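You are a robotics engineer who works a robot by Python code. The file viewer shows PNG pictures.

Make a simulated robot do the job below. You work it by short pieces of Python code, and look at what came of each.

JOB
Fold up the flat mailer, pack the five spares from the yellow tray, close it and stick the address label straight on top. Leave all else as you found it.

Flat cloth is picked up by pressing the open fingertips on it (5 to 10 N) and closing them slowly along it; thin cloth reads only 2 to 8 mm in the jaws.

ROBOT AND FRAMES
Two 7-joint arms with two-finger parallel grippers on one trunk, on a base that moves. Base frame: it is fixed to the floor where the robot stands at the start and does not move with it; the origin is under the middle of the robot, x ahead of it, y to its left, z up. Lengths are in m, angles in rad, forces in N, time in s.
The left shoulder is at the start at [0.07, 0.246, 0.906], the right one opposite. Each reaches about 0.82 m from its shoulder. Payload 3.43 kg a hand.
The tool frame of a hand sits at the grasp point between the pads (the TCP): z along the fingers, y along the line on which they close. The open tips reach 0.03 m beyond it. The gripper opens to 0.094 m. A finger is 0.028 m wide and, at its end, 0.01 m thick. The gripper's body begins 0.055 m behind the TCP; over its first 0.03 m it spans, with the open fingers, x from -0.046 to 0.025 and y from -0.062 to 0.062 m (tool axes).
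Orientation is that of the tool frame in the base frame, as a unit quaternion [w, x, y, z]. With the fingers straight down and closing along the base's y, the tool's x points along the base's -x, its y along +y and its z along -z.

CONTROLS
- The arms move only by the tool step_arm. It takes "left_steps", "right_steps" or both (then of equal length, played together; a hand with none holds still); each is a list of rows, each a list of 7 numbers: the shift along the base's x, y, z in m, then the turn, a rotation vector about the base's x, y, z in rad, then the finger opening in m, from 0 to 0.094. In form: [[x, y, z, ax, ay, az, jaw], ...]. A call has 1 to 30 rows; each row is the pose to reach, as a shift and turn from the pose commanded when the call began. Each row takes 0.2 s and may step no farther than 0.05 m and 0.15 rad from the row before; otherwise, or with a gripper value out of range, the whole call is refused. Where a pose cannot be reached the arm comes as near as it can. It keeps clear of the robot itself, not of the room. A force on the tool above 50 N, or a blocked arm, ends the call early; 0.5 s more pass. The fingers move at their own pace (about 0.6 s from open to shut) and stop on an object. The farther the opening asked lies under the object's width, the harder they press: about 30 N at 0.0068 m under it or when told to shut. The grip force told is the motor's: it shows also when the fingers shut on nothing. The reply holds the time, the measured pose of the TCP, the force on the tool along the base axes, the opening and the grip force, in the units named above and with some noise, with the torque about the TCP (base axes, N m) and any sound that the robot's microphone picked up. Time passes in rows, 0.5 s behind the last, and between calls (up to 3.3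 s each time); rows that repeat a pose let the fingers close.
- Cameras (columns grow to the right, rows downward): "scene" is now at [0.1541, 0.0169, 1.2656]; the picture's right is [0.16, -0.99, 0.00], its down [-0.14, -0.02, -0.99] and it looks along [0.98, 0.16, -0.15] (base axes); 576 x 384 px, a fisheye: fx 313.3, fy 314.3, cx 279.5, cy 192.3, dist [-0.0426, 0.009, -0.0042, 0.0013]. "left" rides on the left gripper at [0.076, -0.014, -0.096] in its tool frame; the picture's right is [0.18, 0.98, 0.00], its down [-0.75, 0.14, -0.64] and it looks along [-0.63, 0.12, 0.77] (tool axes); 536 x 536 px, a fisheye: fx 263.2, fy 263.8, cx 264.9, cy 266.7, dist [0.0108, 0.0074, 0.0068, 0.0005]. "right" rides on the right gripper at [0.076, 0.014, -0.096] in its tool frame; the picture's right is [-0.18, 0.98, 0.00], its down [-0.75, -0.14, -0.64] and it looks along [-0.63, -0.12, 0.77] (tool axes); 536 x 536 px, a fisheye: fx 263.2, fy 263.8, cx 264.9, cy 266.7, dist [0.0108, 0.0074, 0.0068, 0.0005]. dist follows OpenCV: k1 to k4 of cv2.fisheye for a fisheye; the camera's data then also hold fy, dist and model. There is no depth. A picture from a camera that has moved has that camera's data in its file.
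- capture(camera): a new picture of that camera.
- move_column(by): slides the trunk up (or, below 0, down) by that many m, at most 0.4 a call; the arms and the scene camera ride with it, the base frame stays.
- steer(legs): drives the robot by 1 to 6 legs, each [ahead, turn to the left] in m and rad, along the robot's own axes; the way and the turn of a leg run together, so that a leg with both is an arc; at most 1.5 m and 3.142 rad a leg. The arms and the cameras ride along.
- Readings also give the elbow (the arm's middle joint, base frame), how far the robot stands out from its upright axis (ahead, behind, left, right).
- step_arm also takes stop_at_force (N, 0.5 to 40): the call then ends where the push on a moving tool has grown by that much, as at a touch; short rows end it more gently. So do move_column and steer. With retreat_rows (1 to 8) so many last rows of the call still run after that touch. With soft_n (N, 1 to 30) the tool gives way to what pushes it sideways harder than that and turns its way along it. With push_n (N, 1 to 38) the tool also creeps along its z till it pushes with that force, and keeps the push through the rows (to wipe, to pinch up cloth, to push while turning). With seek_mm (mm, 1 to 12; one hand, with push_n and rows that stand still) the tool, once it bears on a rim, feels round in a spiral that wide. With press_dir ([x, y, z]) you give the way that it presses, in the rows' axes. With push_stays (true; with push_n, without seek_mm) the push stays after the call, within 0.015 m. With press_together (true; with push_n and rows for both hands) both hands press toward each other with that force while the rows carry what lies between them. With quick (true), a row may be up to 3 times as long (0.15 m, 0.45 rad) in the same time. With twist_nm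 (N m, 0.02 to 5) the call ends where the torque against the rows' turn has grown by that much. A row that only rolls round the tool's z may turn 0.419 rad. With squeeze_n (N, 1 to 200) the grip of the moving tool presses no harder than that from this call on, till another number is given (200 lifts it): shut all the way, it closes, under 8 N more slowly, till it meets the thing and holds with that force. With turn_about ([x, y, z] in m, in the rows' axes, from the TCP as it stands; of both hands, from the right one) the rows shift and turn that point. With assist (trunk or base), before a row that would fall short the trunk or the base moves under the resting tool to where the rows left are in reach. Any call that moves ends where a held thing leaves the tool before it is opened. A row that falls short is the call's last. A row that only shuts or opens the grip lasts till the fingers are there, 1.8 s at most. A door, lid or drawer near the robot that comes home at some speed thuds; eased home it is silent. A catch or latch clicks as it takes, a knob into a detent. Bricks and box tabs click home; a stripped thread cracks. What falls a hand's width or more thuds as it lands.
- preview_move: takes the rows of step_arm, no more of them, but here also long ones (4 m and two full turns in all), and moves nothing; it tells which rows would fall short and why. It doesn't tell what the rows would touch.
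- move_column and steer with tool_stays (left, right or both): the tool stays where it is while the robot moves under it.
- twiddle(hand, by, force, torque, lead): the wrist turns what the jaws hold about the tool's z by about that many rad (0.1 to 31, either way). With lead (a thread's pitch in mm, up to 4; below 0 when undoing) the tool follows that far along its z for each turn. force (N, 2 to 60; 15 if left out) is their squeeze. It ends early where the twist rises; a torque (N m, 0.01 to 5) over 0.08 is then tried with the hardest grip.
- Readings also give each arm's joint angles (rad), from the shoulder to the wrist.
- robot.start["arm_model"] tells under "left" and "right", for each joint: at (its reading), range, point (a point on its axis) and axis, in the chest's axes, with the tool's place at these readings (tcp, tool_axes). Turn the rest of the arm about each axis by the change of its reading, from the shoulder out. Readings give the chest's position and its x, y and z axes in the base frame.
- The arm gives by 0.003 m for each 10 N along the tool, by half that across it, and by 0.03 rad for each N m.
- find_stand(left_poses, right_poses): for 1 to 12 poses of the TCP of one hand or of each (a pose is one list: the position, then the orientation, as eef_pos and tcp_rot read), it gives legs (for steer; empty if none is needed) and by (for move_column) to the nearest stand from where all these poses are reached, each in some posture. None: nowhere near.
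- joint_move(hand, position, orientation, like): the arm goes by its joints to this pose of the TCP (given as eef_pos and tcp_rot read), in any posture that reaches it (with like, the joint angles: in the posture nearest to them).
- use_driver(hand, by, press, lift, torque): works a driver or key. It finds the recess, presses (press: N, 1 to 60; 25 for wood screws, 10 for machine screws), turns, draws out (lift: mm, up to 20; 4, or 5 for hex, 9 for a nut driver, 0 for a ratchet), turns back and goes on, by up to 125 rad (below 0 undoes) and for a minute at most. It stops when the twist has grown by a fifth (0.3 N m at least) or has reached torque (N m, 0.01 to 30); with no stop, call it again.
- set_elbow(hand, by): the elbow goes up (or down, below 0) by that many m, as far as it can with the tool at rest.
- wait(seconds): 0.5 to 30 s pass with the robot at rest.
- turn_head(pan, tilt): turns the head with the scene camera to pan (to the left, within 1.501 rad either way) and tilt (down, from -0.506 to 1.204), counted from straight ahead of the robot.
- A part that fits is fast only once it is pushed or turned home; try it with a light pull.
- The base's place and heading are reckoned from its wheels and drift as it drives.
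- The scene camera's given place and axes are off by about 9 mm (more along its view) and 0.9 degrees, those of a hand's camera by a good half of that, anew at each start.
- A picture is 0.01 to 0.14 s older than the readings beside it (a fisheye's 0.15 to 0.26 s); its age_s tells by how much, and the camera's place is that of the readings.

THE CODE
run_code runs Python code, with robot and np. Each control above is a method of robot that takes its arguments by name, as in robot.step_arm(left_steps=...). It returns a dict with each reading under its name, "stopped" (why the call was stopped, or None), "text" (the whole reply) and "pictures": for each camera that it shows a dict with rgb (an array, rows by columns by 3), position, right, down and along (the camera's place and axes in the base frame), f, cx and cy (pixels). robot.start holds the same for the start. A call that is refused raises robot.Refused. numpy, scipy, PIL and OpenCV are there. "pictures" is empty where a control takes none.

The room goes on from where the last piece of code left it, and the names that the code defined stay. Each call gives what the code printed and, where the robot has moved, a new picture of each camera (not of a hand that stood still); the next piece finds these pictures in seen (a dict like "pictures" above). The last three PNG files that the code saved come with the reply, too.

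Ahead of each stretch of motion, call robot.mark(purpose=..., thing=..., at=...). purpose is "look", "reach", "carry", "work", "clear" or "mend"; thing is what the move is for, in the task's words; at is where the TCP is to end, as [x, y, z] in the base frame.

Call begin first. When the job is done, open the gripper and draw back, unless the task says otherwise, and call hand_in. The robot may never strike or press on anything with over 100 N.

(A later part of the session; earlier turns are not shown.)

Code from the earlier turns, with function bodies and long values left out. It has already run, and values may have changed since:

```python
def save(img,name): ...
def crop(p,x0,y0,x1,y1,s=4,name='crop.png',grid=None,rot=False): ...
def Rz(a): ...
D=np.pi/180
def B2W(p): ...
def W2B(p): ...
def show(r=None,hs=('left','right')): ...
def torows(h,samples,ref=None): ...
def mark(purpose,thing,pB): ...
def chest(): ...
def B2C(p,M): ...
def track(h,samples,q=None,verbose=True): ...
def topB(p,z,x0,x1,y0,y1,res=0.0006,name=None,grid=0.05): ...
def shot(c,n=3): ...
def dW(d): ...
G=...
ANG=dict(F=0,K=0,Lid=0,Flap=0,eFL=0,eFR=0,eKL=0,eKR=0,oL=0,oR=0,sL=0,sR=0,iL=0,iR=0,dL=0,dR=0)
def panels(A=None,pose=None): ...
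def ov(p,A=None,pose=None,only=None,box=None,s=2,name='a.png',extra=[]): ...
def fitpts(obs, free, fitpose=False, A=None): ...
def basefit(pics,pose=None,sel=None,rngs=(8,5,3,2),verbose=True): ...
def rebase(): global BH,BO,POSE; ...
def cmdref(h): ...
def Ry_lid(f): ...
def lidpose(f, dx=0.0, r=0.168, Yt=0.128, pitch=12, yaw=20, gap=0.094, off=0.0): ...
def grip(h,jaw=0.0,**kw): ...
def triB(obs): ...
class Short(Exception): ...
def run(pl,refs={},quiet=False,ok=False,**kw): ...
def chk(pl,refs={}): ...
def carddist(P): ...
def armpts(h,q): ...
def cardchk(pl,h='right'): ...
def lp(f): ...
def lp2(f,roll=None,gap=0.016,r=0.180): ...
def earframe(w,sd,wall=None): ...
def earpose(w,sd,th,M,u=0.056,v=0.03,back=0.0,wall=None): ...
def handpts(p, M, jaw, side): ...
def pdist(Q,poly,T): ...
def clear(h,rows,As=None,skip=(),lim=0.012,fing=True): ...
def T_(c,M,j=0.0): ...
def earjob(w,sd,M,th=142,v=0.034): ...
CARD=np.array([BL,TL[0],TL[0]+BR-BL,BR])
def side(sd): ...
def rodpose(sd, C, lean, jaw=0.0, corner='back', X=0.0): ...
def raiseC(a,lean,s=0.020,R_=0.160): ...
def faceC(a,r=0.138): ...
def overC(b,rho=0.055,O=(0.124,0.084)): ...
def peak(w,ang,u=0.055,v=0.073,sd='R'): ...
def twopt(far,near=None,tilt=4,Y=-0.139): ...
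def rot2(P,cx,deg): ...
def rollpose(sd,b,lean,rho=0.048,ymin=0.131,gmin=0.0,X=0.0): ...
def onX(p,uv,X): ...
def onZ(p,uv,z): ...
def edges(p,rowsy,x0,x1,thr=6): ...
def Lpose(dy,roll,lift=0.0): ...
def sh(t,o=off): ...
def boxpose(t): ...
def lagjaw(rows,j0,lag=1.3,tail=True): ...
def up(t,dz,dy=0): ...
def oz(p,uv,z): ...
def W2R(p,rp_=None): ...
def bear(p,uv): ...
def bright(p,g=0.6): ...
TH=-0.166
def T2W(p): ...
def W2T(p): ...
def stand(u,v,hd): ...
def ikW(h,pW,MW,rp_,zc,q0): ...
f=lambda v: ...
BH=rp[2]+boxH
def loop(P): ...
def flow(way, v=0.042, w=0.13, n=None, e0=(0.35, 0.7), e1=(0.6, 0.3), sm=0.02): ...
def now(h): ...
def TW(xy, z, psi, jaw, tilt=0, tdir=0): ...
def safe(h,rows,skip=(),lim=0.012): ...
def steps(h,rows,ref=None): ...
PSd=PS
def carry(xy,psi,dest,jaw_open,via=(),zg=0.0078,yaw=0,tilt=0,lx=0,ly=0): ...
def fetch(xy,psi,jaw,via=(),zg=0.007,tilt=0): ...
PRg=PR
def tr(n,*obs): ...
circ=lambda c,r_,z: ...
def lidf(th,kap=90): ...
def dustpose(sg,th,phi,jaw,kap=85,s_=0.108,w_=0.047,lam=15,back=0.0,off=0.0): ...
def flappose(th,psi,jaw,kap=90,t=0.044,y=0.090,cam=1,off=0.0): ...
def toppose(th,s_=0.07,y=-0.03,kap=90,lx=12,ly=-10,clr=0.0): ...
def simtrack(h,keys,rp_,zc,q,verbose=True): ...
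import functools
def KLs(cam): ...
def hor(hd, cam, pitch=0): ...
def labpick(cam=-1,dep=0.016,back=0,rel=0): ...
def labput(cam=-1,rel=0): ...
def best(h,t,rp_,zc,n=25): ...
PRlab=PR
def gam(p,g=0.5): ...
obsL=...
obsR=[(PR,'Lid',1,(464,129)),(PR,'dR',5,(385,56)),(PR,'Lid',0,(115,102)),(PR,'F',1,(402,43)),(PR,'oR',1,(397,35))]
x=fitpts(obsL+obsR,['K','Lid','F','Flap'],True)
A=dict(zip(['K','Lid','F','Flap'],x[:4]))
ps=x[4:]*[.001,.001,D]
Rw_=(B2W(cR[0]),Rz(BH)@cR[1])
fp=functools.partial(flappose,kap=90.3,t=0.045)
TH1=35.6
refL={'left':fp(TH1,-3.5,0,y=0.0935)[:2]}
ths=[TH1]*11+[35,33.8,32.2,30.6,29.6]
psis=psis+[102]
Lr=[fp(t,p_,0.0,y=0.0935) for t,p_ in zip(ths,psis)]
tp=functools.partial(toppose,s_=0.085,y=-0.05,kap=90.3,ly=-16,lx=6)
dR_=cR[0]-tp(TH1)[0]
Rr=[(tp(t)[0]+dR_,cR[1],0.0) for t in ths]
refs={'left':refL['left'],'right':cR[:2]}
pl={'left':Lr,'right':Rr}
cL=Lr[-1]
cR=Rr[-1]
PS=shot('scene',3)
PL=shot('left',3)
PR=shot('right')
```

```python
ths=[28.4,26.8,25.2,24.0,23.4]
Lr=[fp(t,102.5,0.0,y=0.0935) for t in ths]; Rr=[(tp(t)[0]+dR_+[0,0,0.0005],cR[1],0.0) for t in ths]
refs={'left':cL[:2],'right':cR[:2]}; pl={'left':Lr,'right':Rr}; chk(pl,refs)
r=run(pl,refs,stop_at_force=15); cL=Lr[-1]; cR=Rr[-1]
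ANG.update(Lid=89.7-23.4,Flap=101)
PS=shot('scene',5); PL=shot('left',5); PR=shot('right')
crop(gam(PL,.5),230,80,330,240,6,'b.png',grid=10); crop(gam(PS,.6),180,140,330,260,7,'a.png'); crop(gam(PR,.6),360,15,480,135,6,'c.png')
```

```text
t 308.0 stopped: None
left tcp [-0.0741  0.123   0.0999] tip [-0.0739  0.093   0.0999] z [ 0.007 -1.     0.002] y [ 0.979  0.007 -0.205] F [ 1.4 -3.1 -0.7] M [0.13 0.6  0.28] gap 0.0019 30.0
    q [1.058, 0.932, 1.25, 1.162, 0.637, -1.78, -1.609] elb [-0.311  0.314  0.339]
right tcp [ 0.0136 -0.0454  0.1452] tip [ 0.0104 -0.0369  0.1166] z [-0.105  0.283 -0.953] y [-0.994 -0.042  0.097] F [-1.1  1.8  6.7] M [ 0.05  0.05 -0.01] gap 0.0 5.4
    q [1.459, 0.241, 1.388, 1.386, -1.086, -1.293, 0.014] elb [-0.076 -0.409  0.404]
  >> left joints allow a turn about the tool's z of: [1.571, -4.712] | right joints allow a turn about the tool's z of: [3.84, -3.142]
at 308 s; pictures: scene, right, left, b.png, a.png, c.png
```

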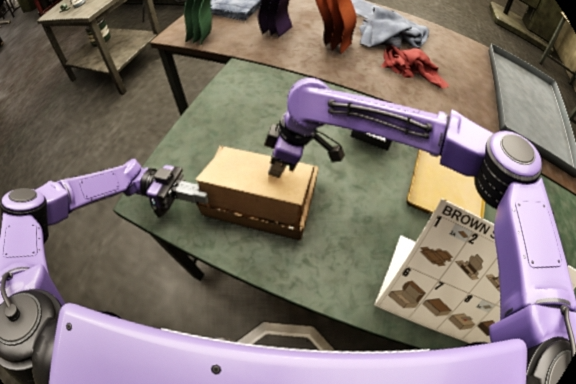

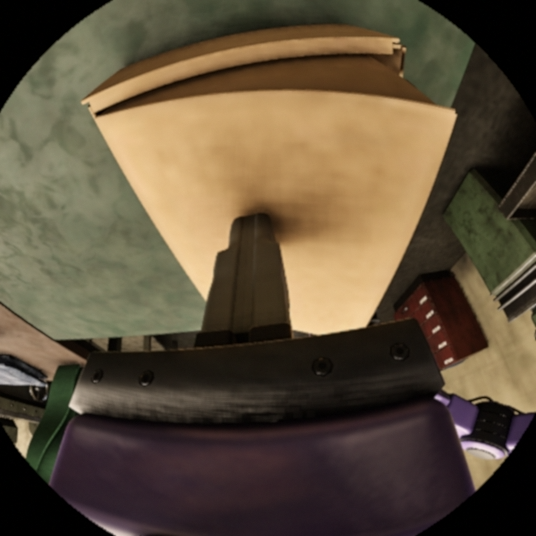

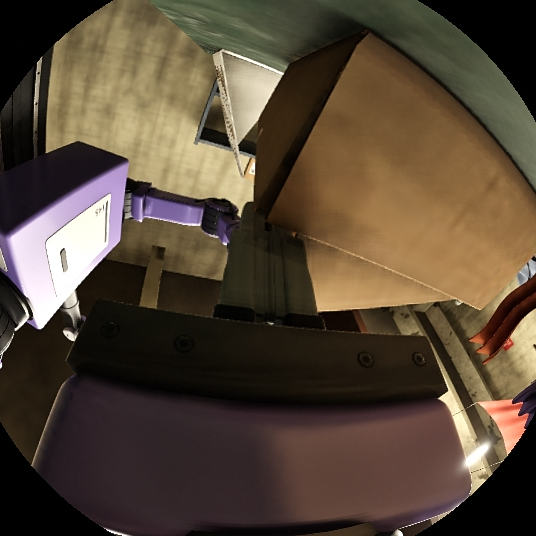

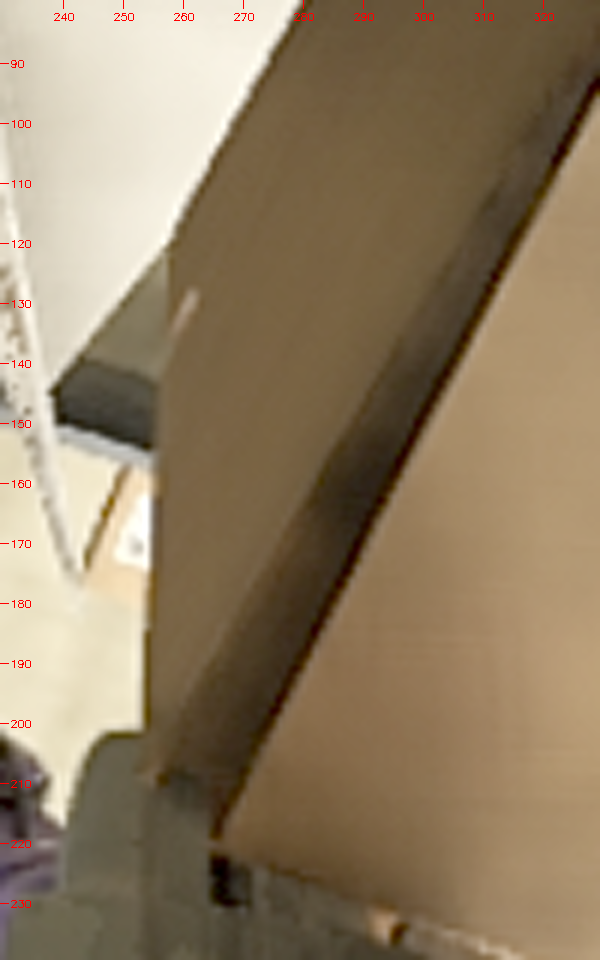

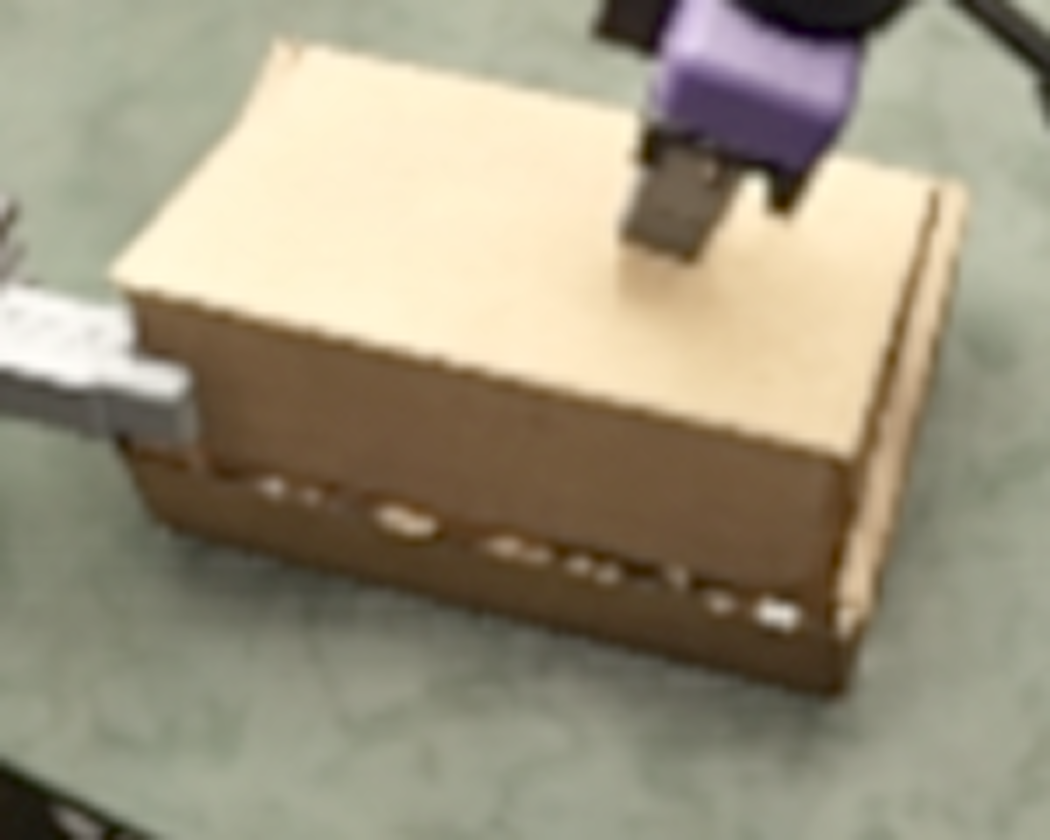

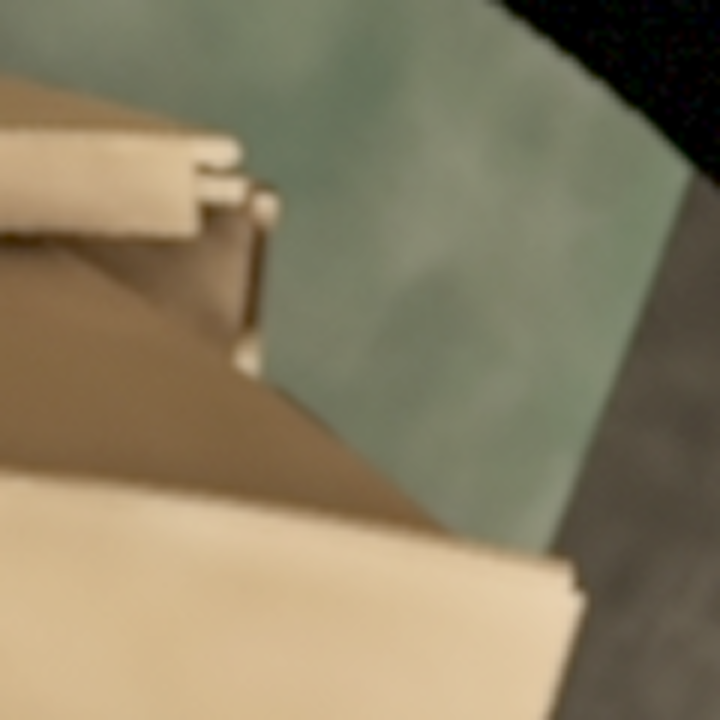

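```python
Lr=[fp(23.2,101,0.010,y=0.0935,off=0.004),fp(23.2,100,0.016,y=0.097,off=0.007),fp(23.2,100,0.016,y=0.112,off=0.007),fp(23.2,100,0.016,y=0.135,off=0.007),fp(23.5,100,0.016,y=0.155,off=0.007),fp(24,100,0.016,y=0.168,off=0.007),fp(24.5,100,0.016,y=0.175,off=0.007)]
ths=[23,22.4,21.8,21,19.5,17,14,11,8,5,2.5,0.8,0]
Lr+=[Lr[-1]]*(len(ths)-len(Lr)); Rr=[(tp(t)[0]+dR_,cR[1],0.0) for t in ths]
refs={'left':cL[:2],'right':cR[:2]}; pl={'left':Lr,'right':Rr}; cardchk(pl); chk(pl,refs)
mark('work','lid of the mailer',Rr[-1][0])
r=run(pl,refs); cL=Lr[-1]; cR=Rr[-1]
ANG.update(Lid=89.7,Flap=90)
PS=shot('scene',5); PL=shot('left',5); PR=shot('right')
crop(gam(PL,.7),200,0,536,400,2,'b.png',grid=20); crop(gam(PS,.9),180,130,340,260,7,'a.png')
```

```text
card clearance from arm axis 0.107 max ik err 0.0001
t 311.8 stopped: None
left tcp [-0.0825  0.2039  0.1038] tip [-0.0825  0.1739  0.1038] z [ 0.    -1.     0.002] y [ 0.968 -0.    -0.251] F [-0.5 -0.5  0.6] M [ 0.01 -0.03 -0.02] gap 0.0161 0.1
    q [1.031, 0.927, 1.26, 0.904, 0.815, -2.14, -1.37] elb [-0.313  0.314  0.335]
right tcp [-0.0098 -0.0472  0.1121] tip [-0.0128 -0.0388  0.0834] z [-0.101  0.279 -0.955] y [-0.995 -0.044  0.092] F [ 0.6 -0.8  3.8] M [-0.02 -0.08  0.03] gap 0.0 5.6
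    q [1.415, 0.248, 1.337, 1.443, -1.183, -1.21, 0.051] elb [-0.078 -0.409  0.393]
  >> left joints allow a turn about the tool's z of: [1.745, -4.538] | right joints allow a turn about the tool's z of: [4.014, -3.142]
at 312 s; pictures: scene, right, left, b.png, a.png
```

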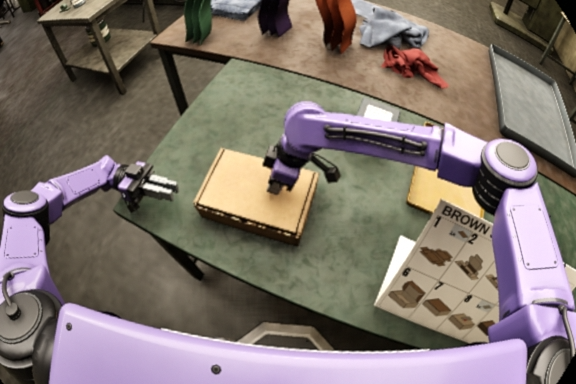

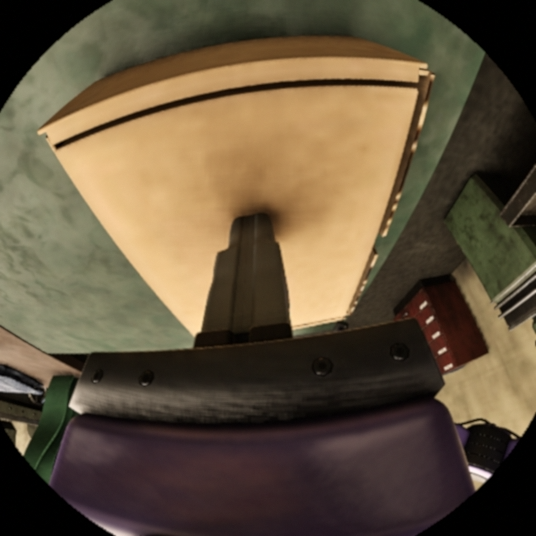

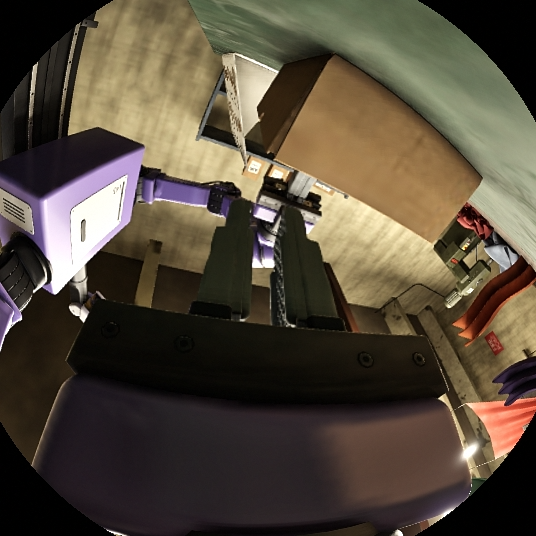

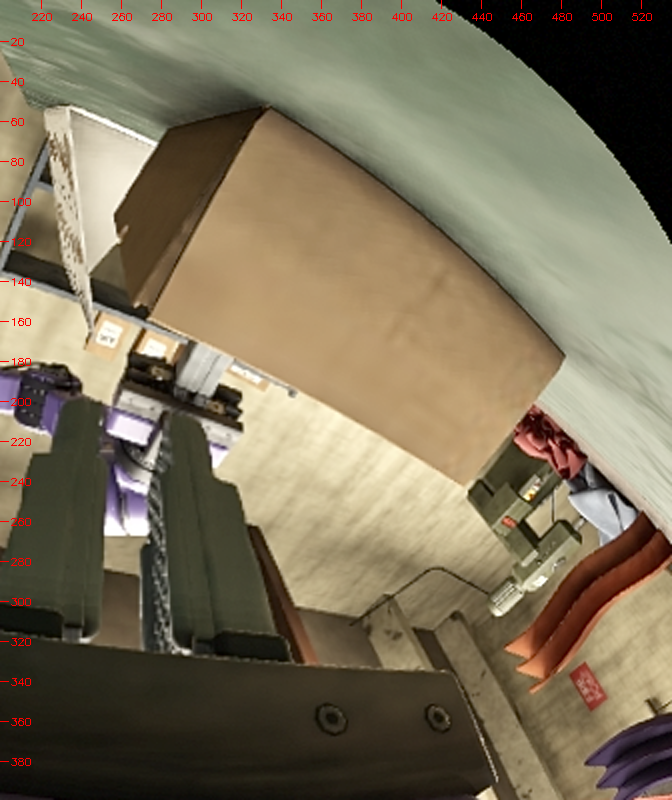

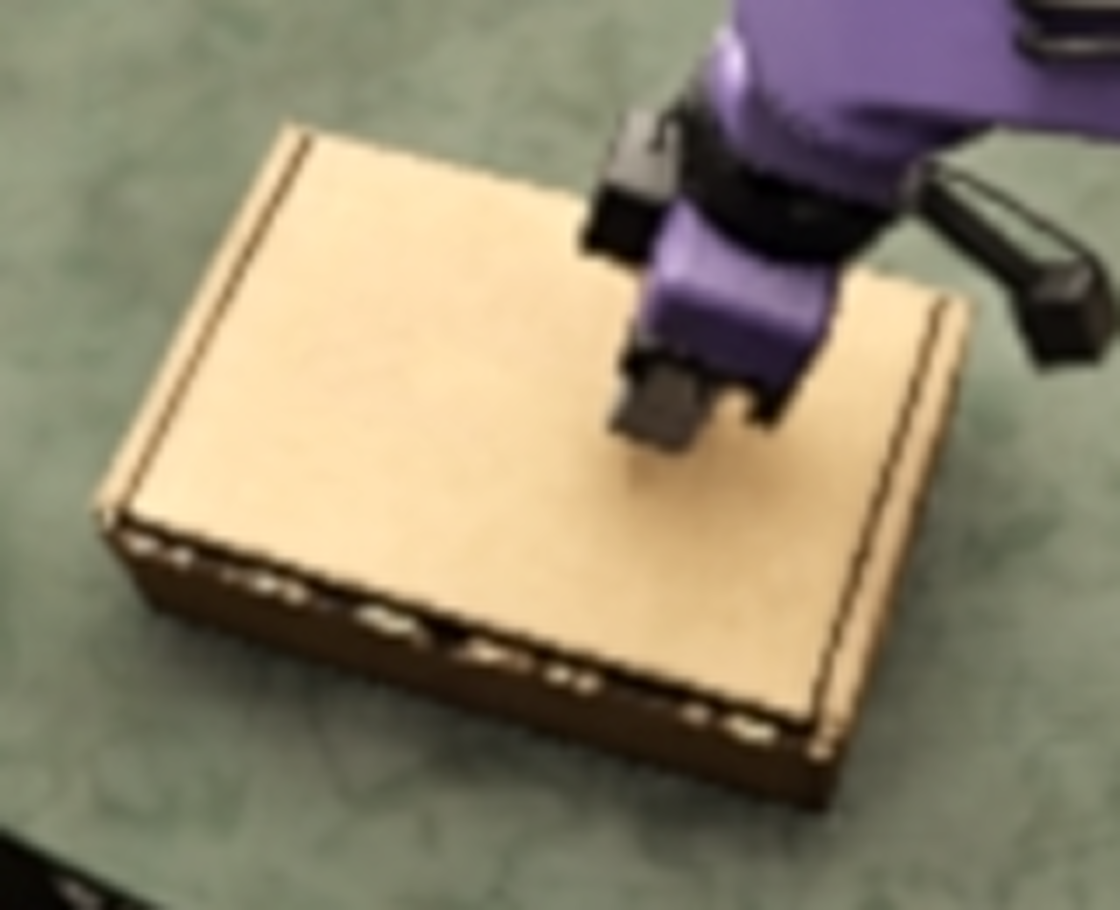

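```python
Rr=[up(cR,-0.0015),up(cR,-0.002),up(cR,0.002),up(cR,0.014,-0.003),up(cR,0.03,-0.012),up(cR,0.04,-0.022)]
mark('clear','lid of the mailer',Rr[-1][0])
r=run({'right':Rr},{'right':cR[:2]})
PS=shot('scene',5); PL=shot('left',5); PR=shot('right',5)
crop(gam(PL,.7),240,30,500,260,4,'b.png',grid=20); crop(gam(PS,.9),180,130,340,260,7,'a.png'); crop(PR,0,0,536,400,2,'c.png',grid=20)
```

```text
t 314.2 stopped: None
right tcp [-0.0102 -0.0667  0.15  ] tip [-0.0133 -0.0582  0.1214] z [-0.104  0.281 -0.954] y [-0.995 -0.043  0.095] F [0.5 0.1 0.9] M [ 0.    0.   -0.04] gap 0.0 5.4
    q [1.484, 0.344, 1.361, 1.567, -1.133, -1.262, 0.087] elb [-0.073 -0.436  0.414]
  >> right joints allow a turn about the tool's z of: [4.014, -3.142]
at 314 s; pictures: scene, right, b.png, a.png, c.png
```

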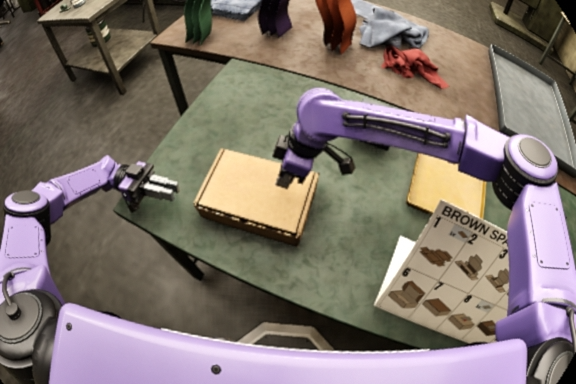

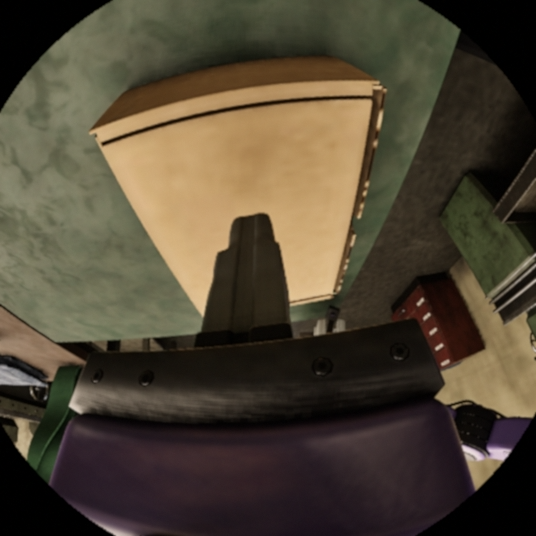

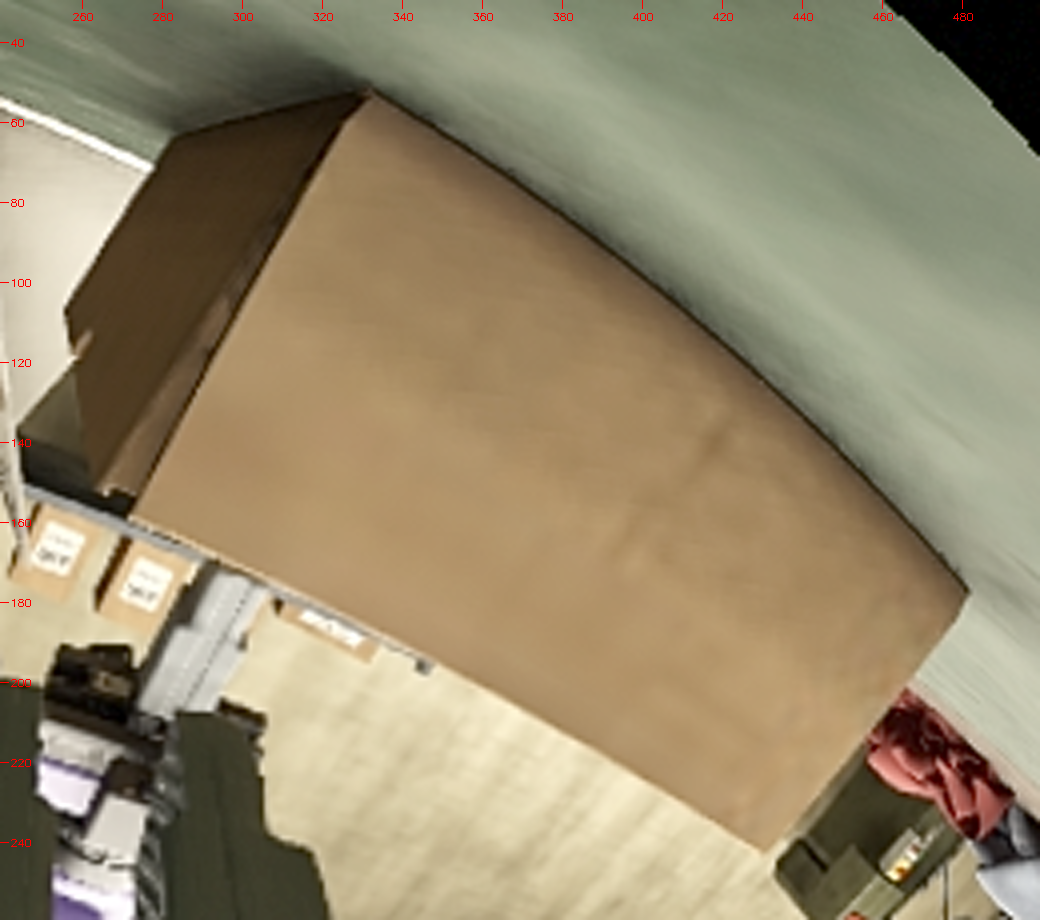

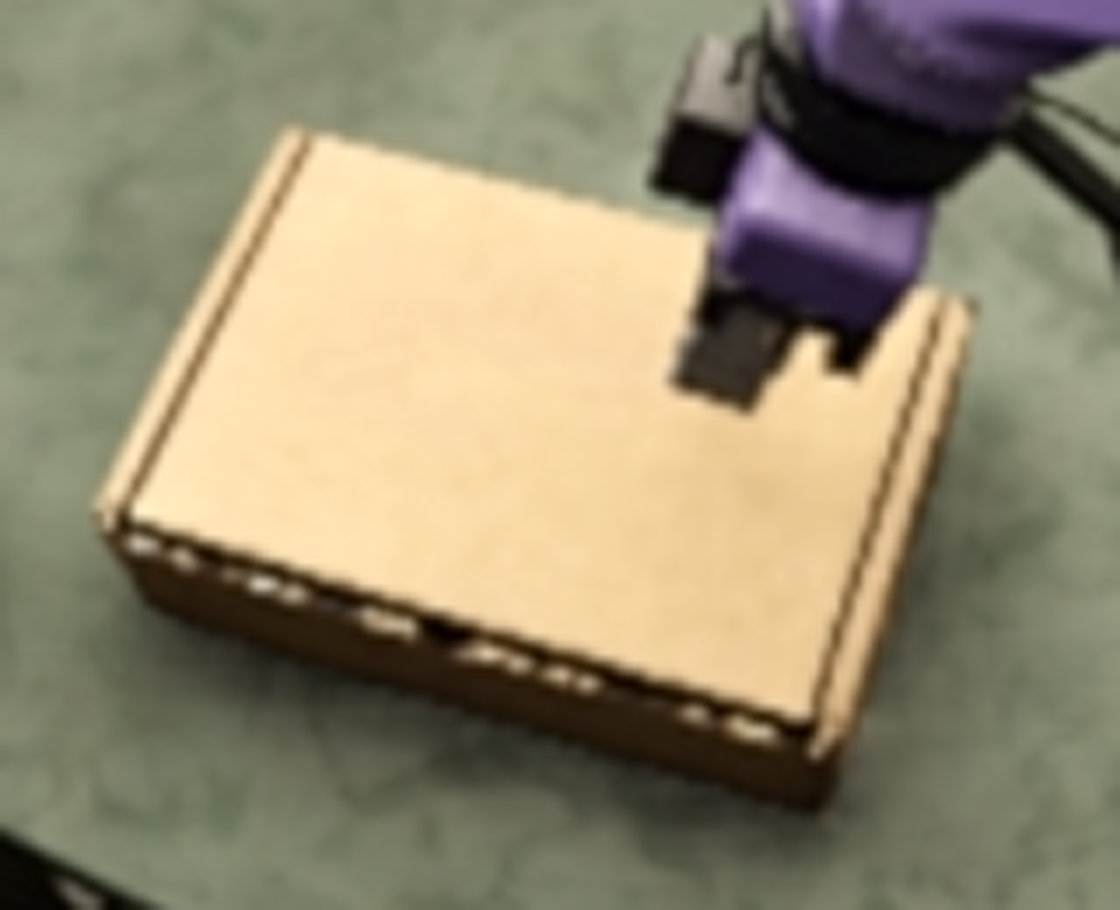

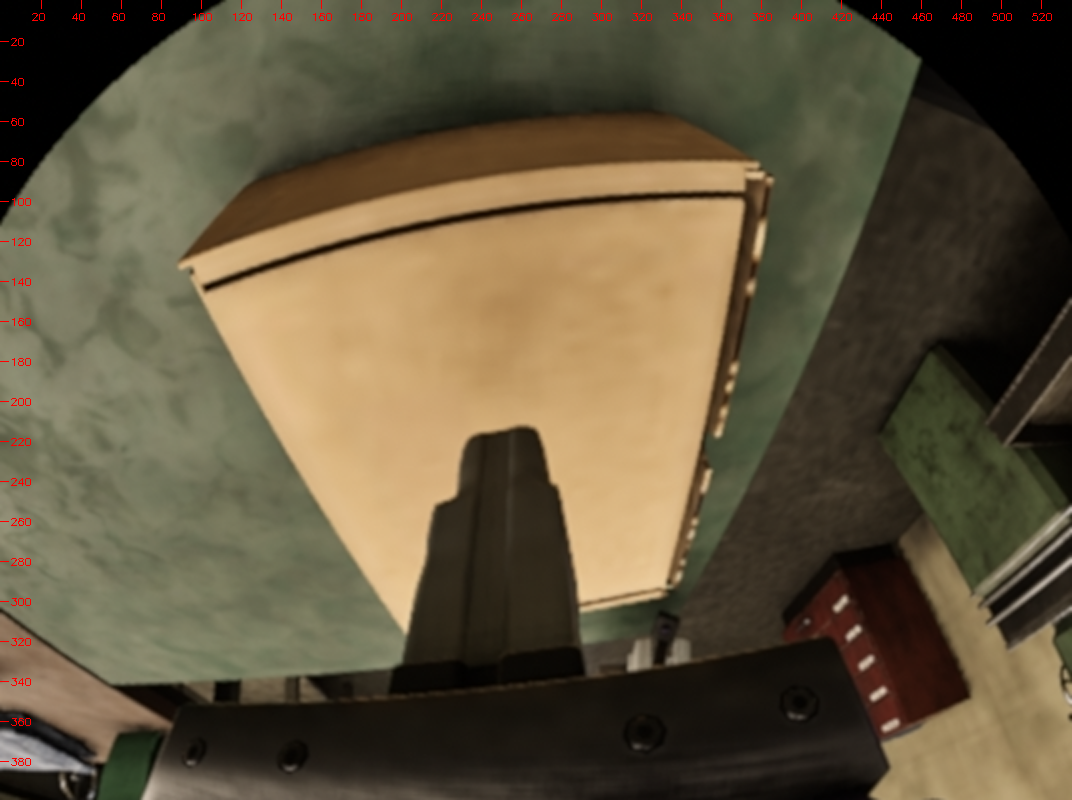

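```python
import inspect
print({k:v for k,v in vars(G).items() if not k.startswith('_')})
print(ANG)
PS=shot('scene'); PL=shot('left'); PR=shot('right')
save(PS['rgb'],'s.png'); save(PL['rgb'],'l.png'); save(PR['rgb'],'r.png')
show()
```

```text
{'a': 0.0816, 'b': 0.1259, 'H': 0.0784, 'be': 0.1228, 'ye': 0.2013, 's1': 0.0785, 's2': 0.0072, 's3': 0.0755, 'xi': 0.0783, 'yl': 0.1147, 'Ll': 0.16, 'Lf': 0.072, 'yd': 0.184, 'yf': 0.111, 'z0': 0.002}
{'F': 85.5, 'K': 90.3, 'Lid': 89.7, 'Flap': 90, 'eFL': 90, 'eFR': 90, 'eKL': 90, 'eKR': 90, 'oL': 90, 'oR': 90, 'sL': 90, 'sR': 90, 'iL': 90, 'iR': 90, 'dL': 88, 'dR': 88}
t 314.2 stopped: None
left tcp [-0.0825  0.204   0.1037] tip [-0.0824  0.174   0.1037] z [ 0.002 -1.     0.002] y [ 0.968  0.002 -0.251] F [1.2 0.3 0.1] M [-0.01  0.   -0.03] gap 0.0161 0.1
    q [1.03, 0.923, 1.26, 0.901, 0.817, -2.14, -1.37] elb [-0.313  0.315  0.334]
right tcp [-0.0102 -0.0667  0.15  ] tip [-0.0133 -0.0582  0.1214] z [-0.104  0.281 -0.954] y [-0.995 -0.043  0.095] F [0.5 0.1 0.9] M [ 0.    0.   -0.04] gap 0.0 5.4
    q [1.484, 0.344, 1.361, 1.567, -1.133, -1.262, 0.087] elb [-0.073 -0.436  0.414]
  >> right joints allow a turn about the tool's z of: [4.014, -3.142]
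at 314 s; pictures: s.png, l.png, r.png
```

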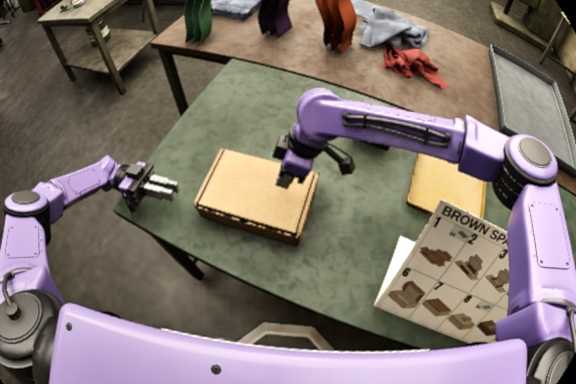

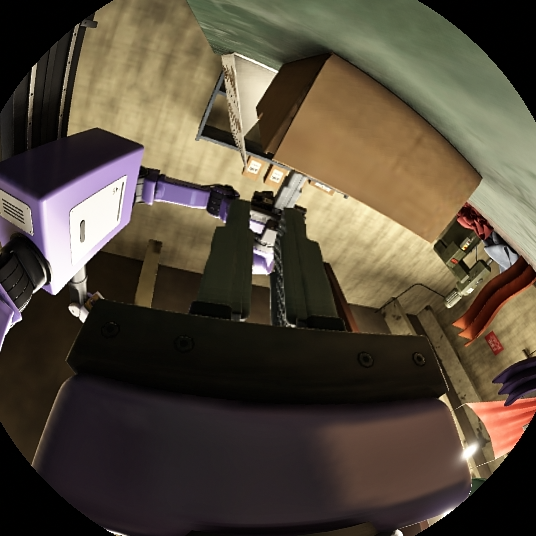

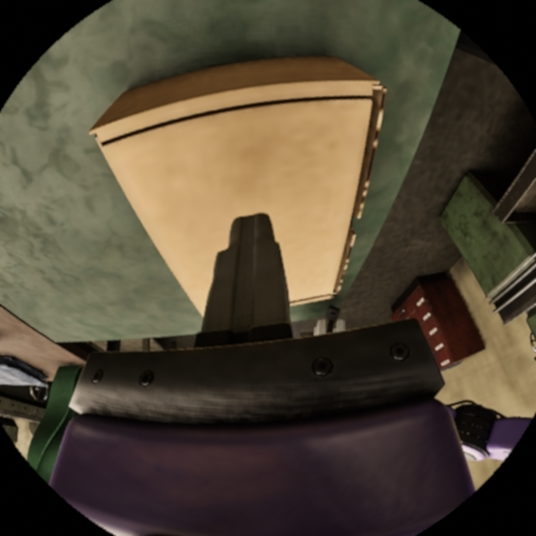

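```python
a=crop(PRlab,0,0,536,536,2,None,40); save(a,'a.png')
b=crop(PRg,0,0,536,536,2,None,40); save(b,'b.png')
ov(PS,box=(170,120,350,260),s=6,name='c.png')
print(PRlab['position'],PRg['position'],PSd['position'])
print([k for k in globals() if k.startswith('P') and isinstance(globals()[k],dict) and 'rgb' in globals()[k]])
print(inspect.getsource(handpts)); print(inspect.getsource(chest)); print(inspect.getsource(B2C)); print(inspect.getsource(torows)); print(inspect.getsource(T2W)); print(TH, CARD)
```

```text
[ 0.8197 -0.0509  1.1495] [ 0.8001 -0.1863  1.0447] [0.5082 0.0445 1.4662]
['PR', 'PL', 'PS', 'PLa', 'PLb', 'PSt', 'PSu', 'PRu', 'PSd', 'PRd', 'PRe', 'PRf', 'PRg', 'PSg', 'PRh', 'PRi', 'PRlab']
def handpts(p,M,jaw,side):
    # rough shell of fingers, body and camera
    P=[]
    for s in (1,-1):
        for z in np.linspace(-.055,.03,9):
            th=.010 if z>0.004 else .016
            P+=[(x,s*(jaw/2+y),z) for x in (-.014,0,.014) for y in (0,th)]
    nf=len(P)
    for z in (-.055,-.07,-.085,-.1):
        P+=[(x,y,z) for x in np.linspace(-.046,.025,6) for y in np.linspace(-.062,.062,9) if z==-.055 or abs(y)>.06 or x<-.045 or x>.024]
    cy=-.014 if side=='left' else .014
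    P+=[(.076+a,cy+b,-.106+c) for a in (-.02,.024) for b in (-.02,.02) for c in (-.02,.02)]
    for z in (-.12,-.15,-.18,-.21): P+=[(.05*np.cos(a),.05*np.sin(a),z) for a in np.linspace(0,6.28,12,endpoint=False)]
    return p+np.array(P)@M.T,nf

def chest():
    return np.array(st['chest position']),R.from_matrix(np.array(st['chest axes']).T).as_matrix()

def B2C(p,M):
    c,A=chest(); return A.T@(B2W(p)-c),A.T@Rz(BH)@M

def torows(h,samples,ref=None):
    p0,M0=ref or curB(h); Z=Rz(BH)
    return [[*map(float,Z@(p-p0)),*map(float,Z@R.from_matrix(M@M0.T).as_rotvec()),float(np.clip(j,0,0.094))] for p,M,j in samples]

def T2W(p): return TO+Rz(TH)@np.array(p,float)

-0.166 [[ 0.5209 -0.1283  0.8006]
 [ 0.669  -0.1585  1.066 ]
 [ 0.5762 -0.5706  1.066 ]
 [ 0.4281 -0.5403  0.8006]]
at 314 s; pictures: a.png, b.png, c.png
```

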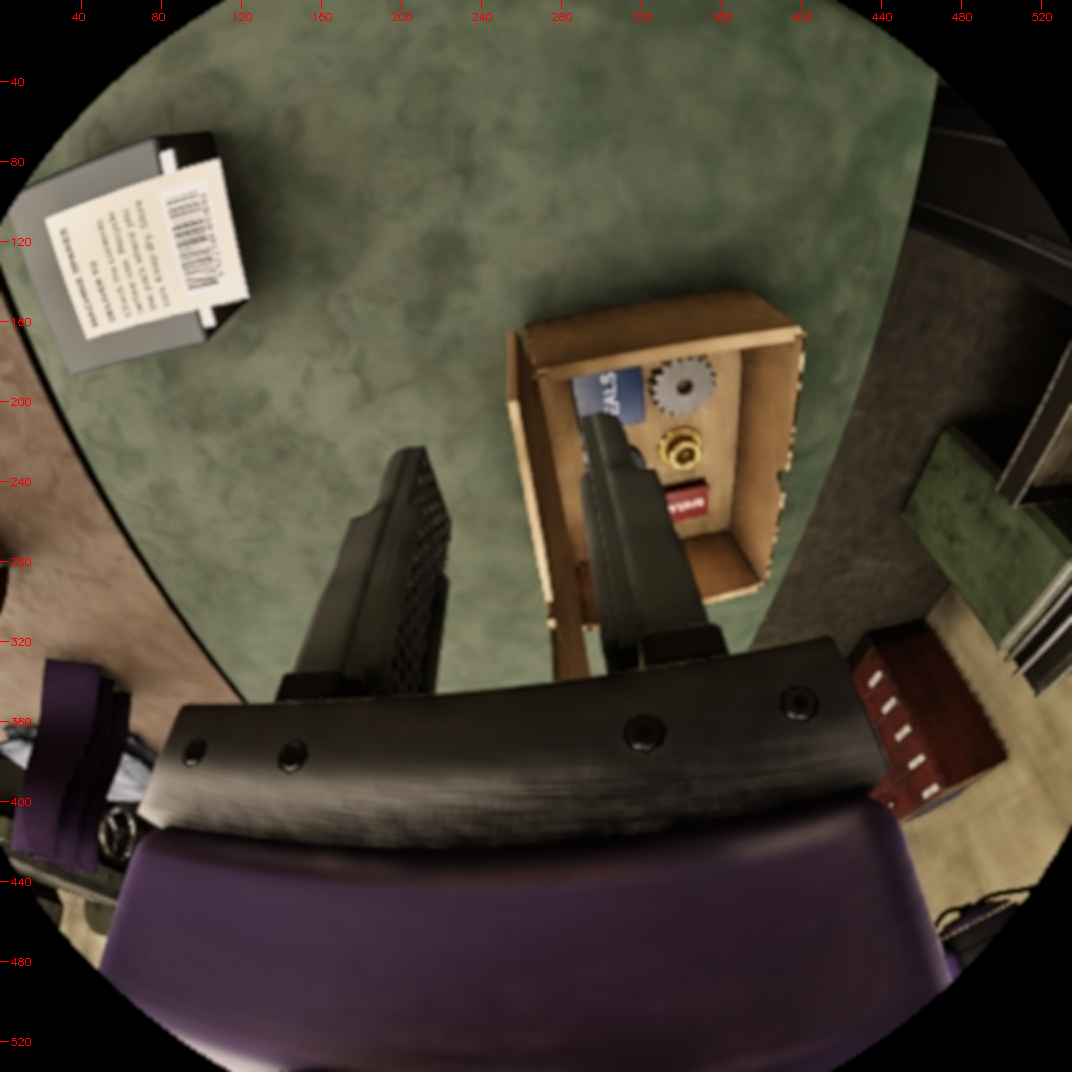

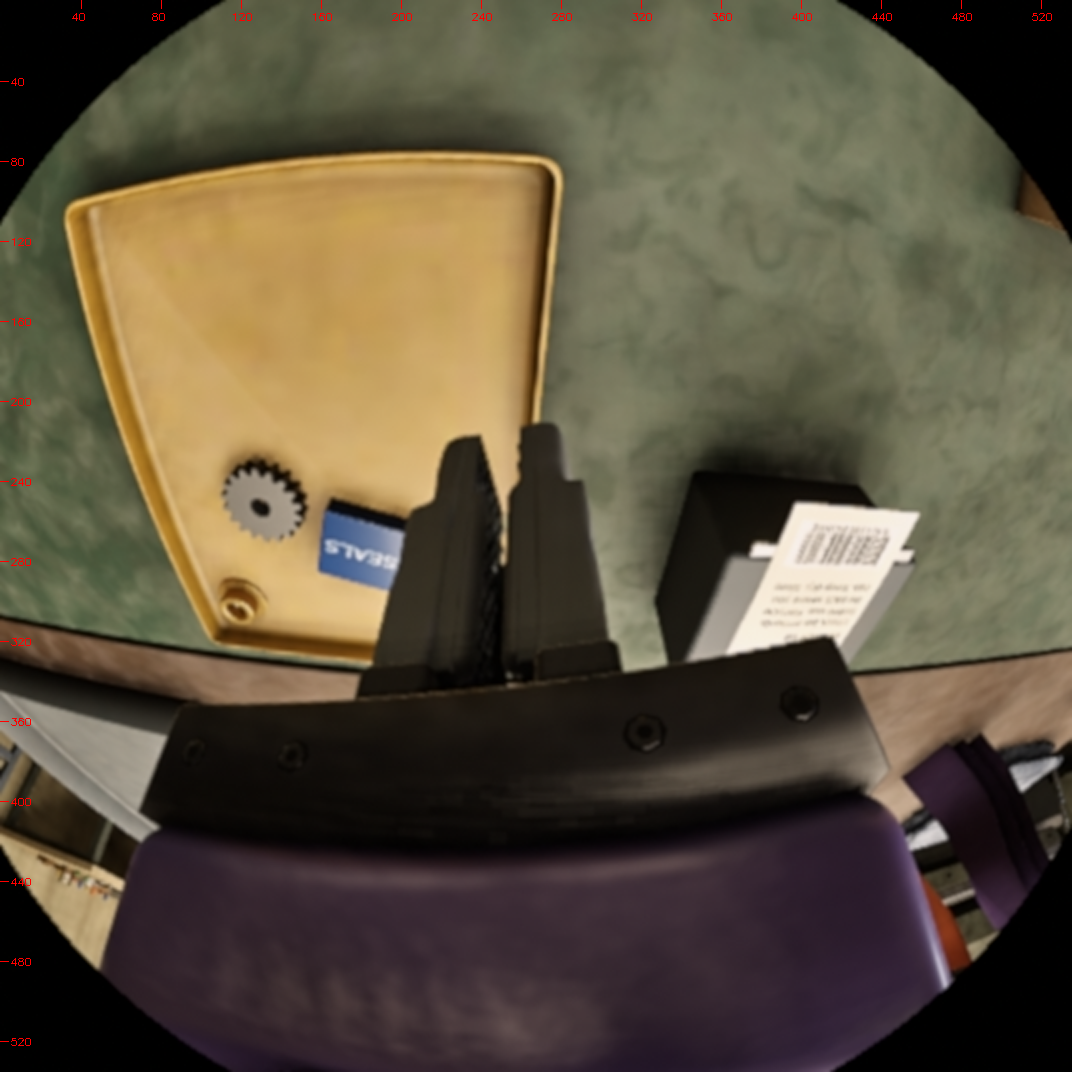

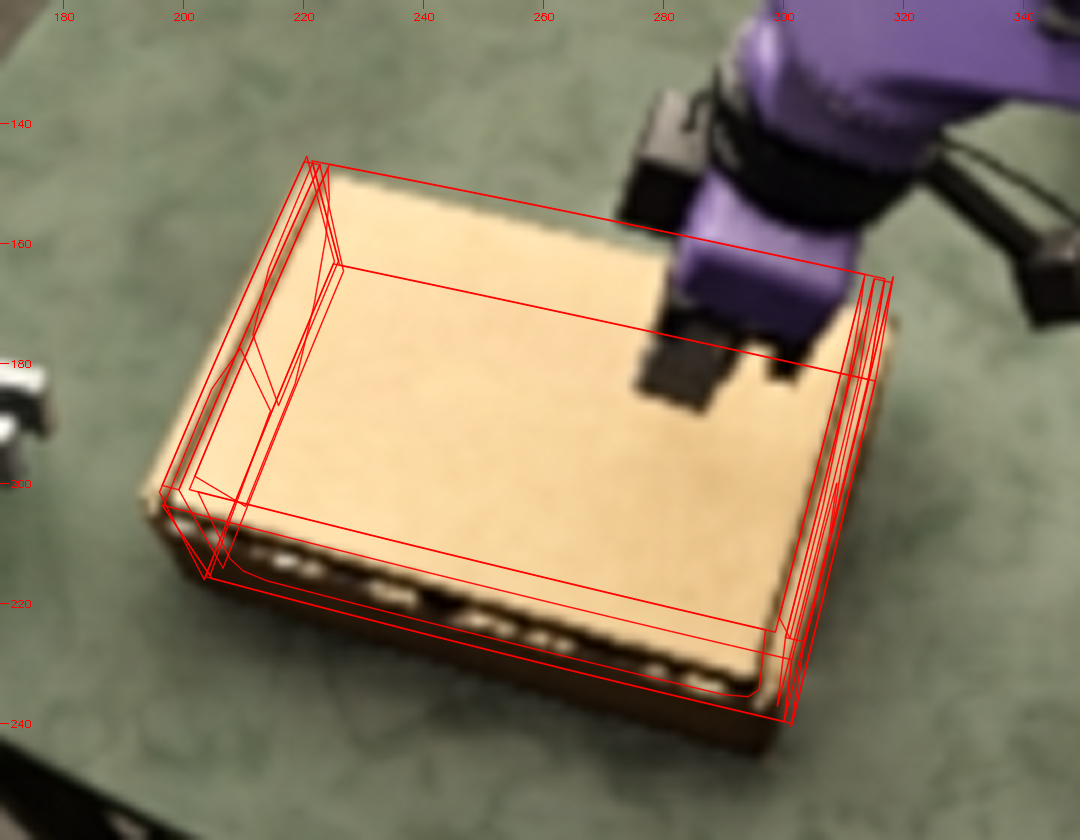

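```python
a=topB(PS,0.0805,-0.14,0.13,-0.17,0.17,res=0.0003,name='a.png')
b=topB(PR,0.0805,-0.14,0.13,-0.17,0.17,res=0.0003,name='b.png')
ov(PL,box=(230,30,510,270),s=4,name='c.png')
```

```text
at 314 s; pictures: a.png, b.png, c.png
```

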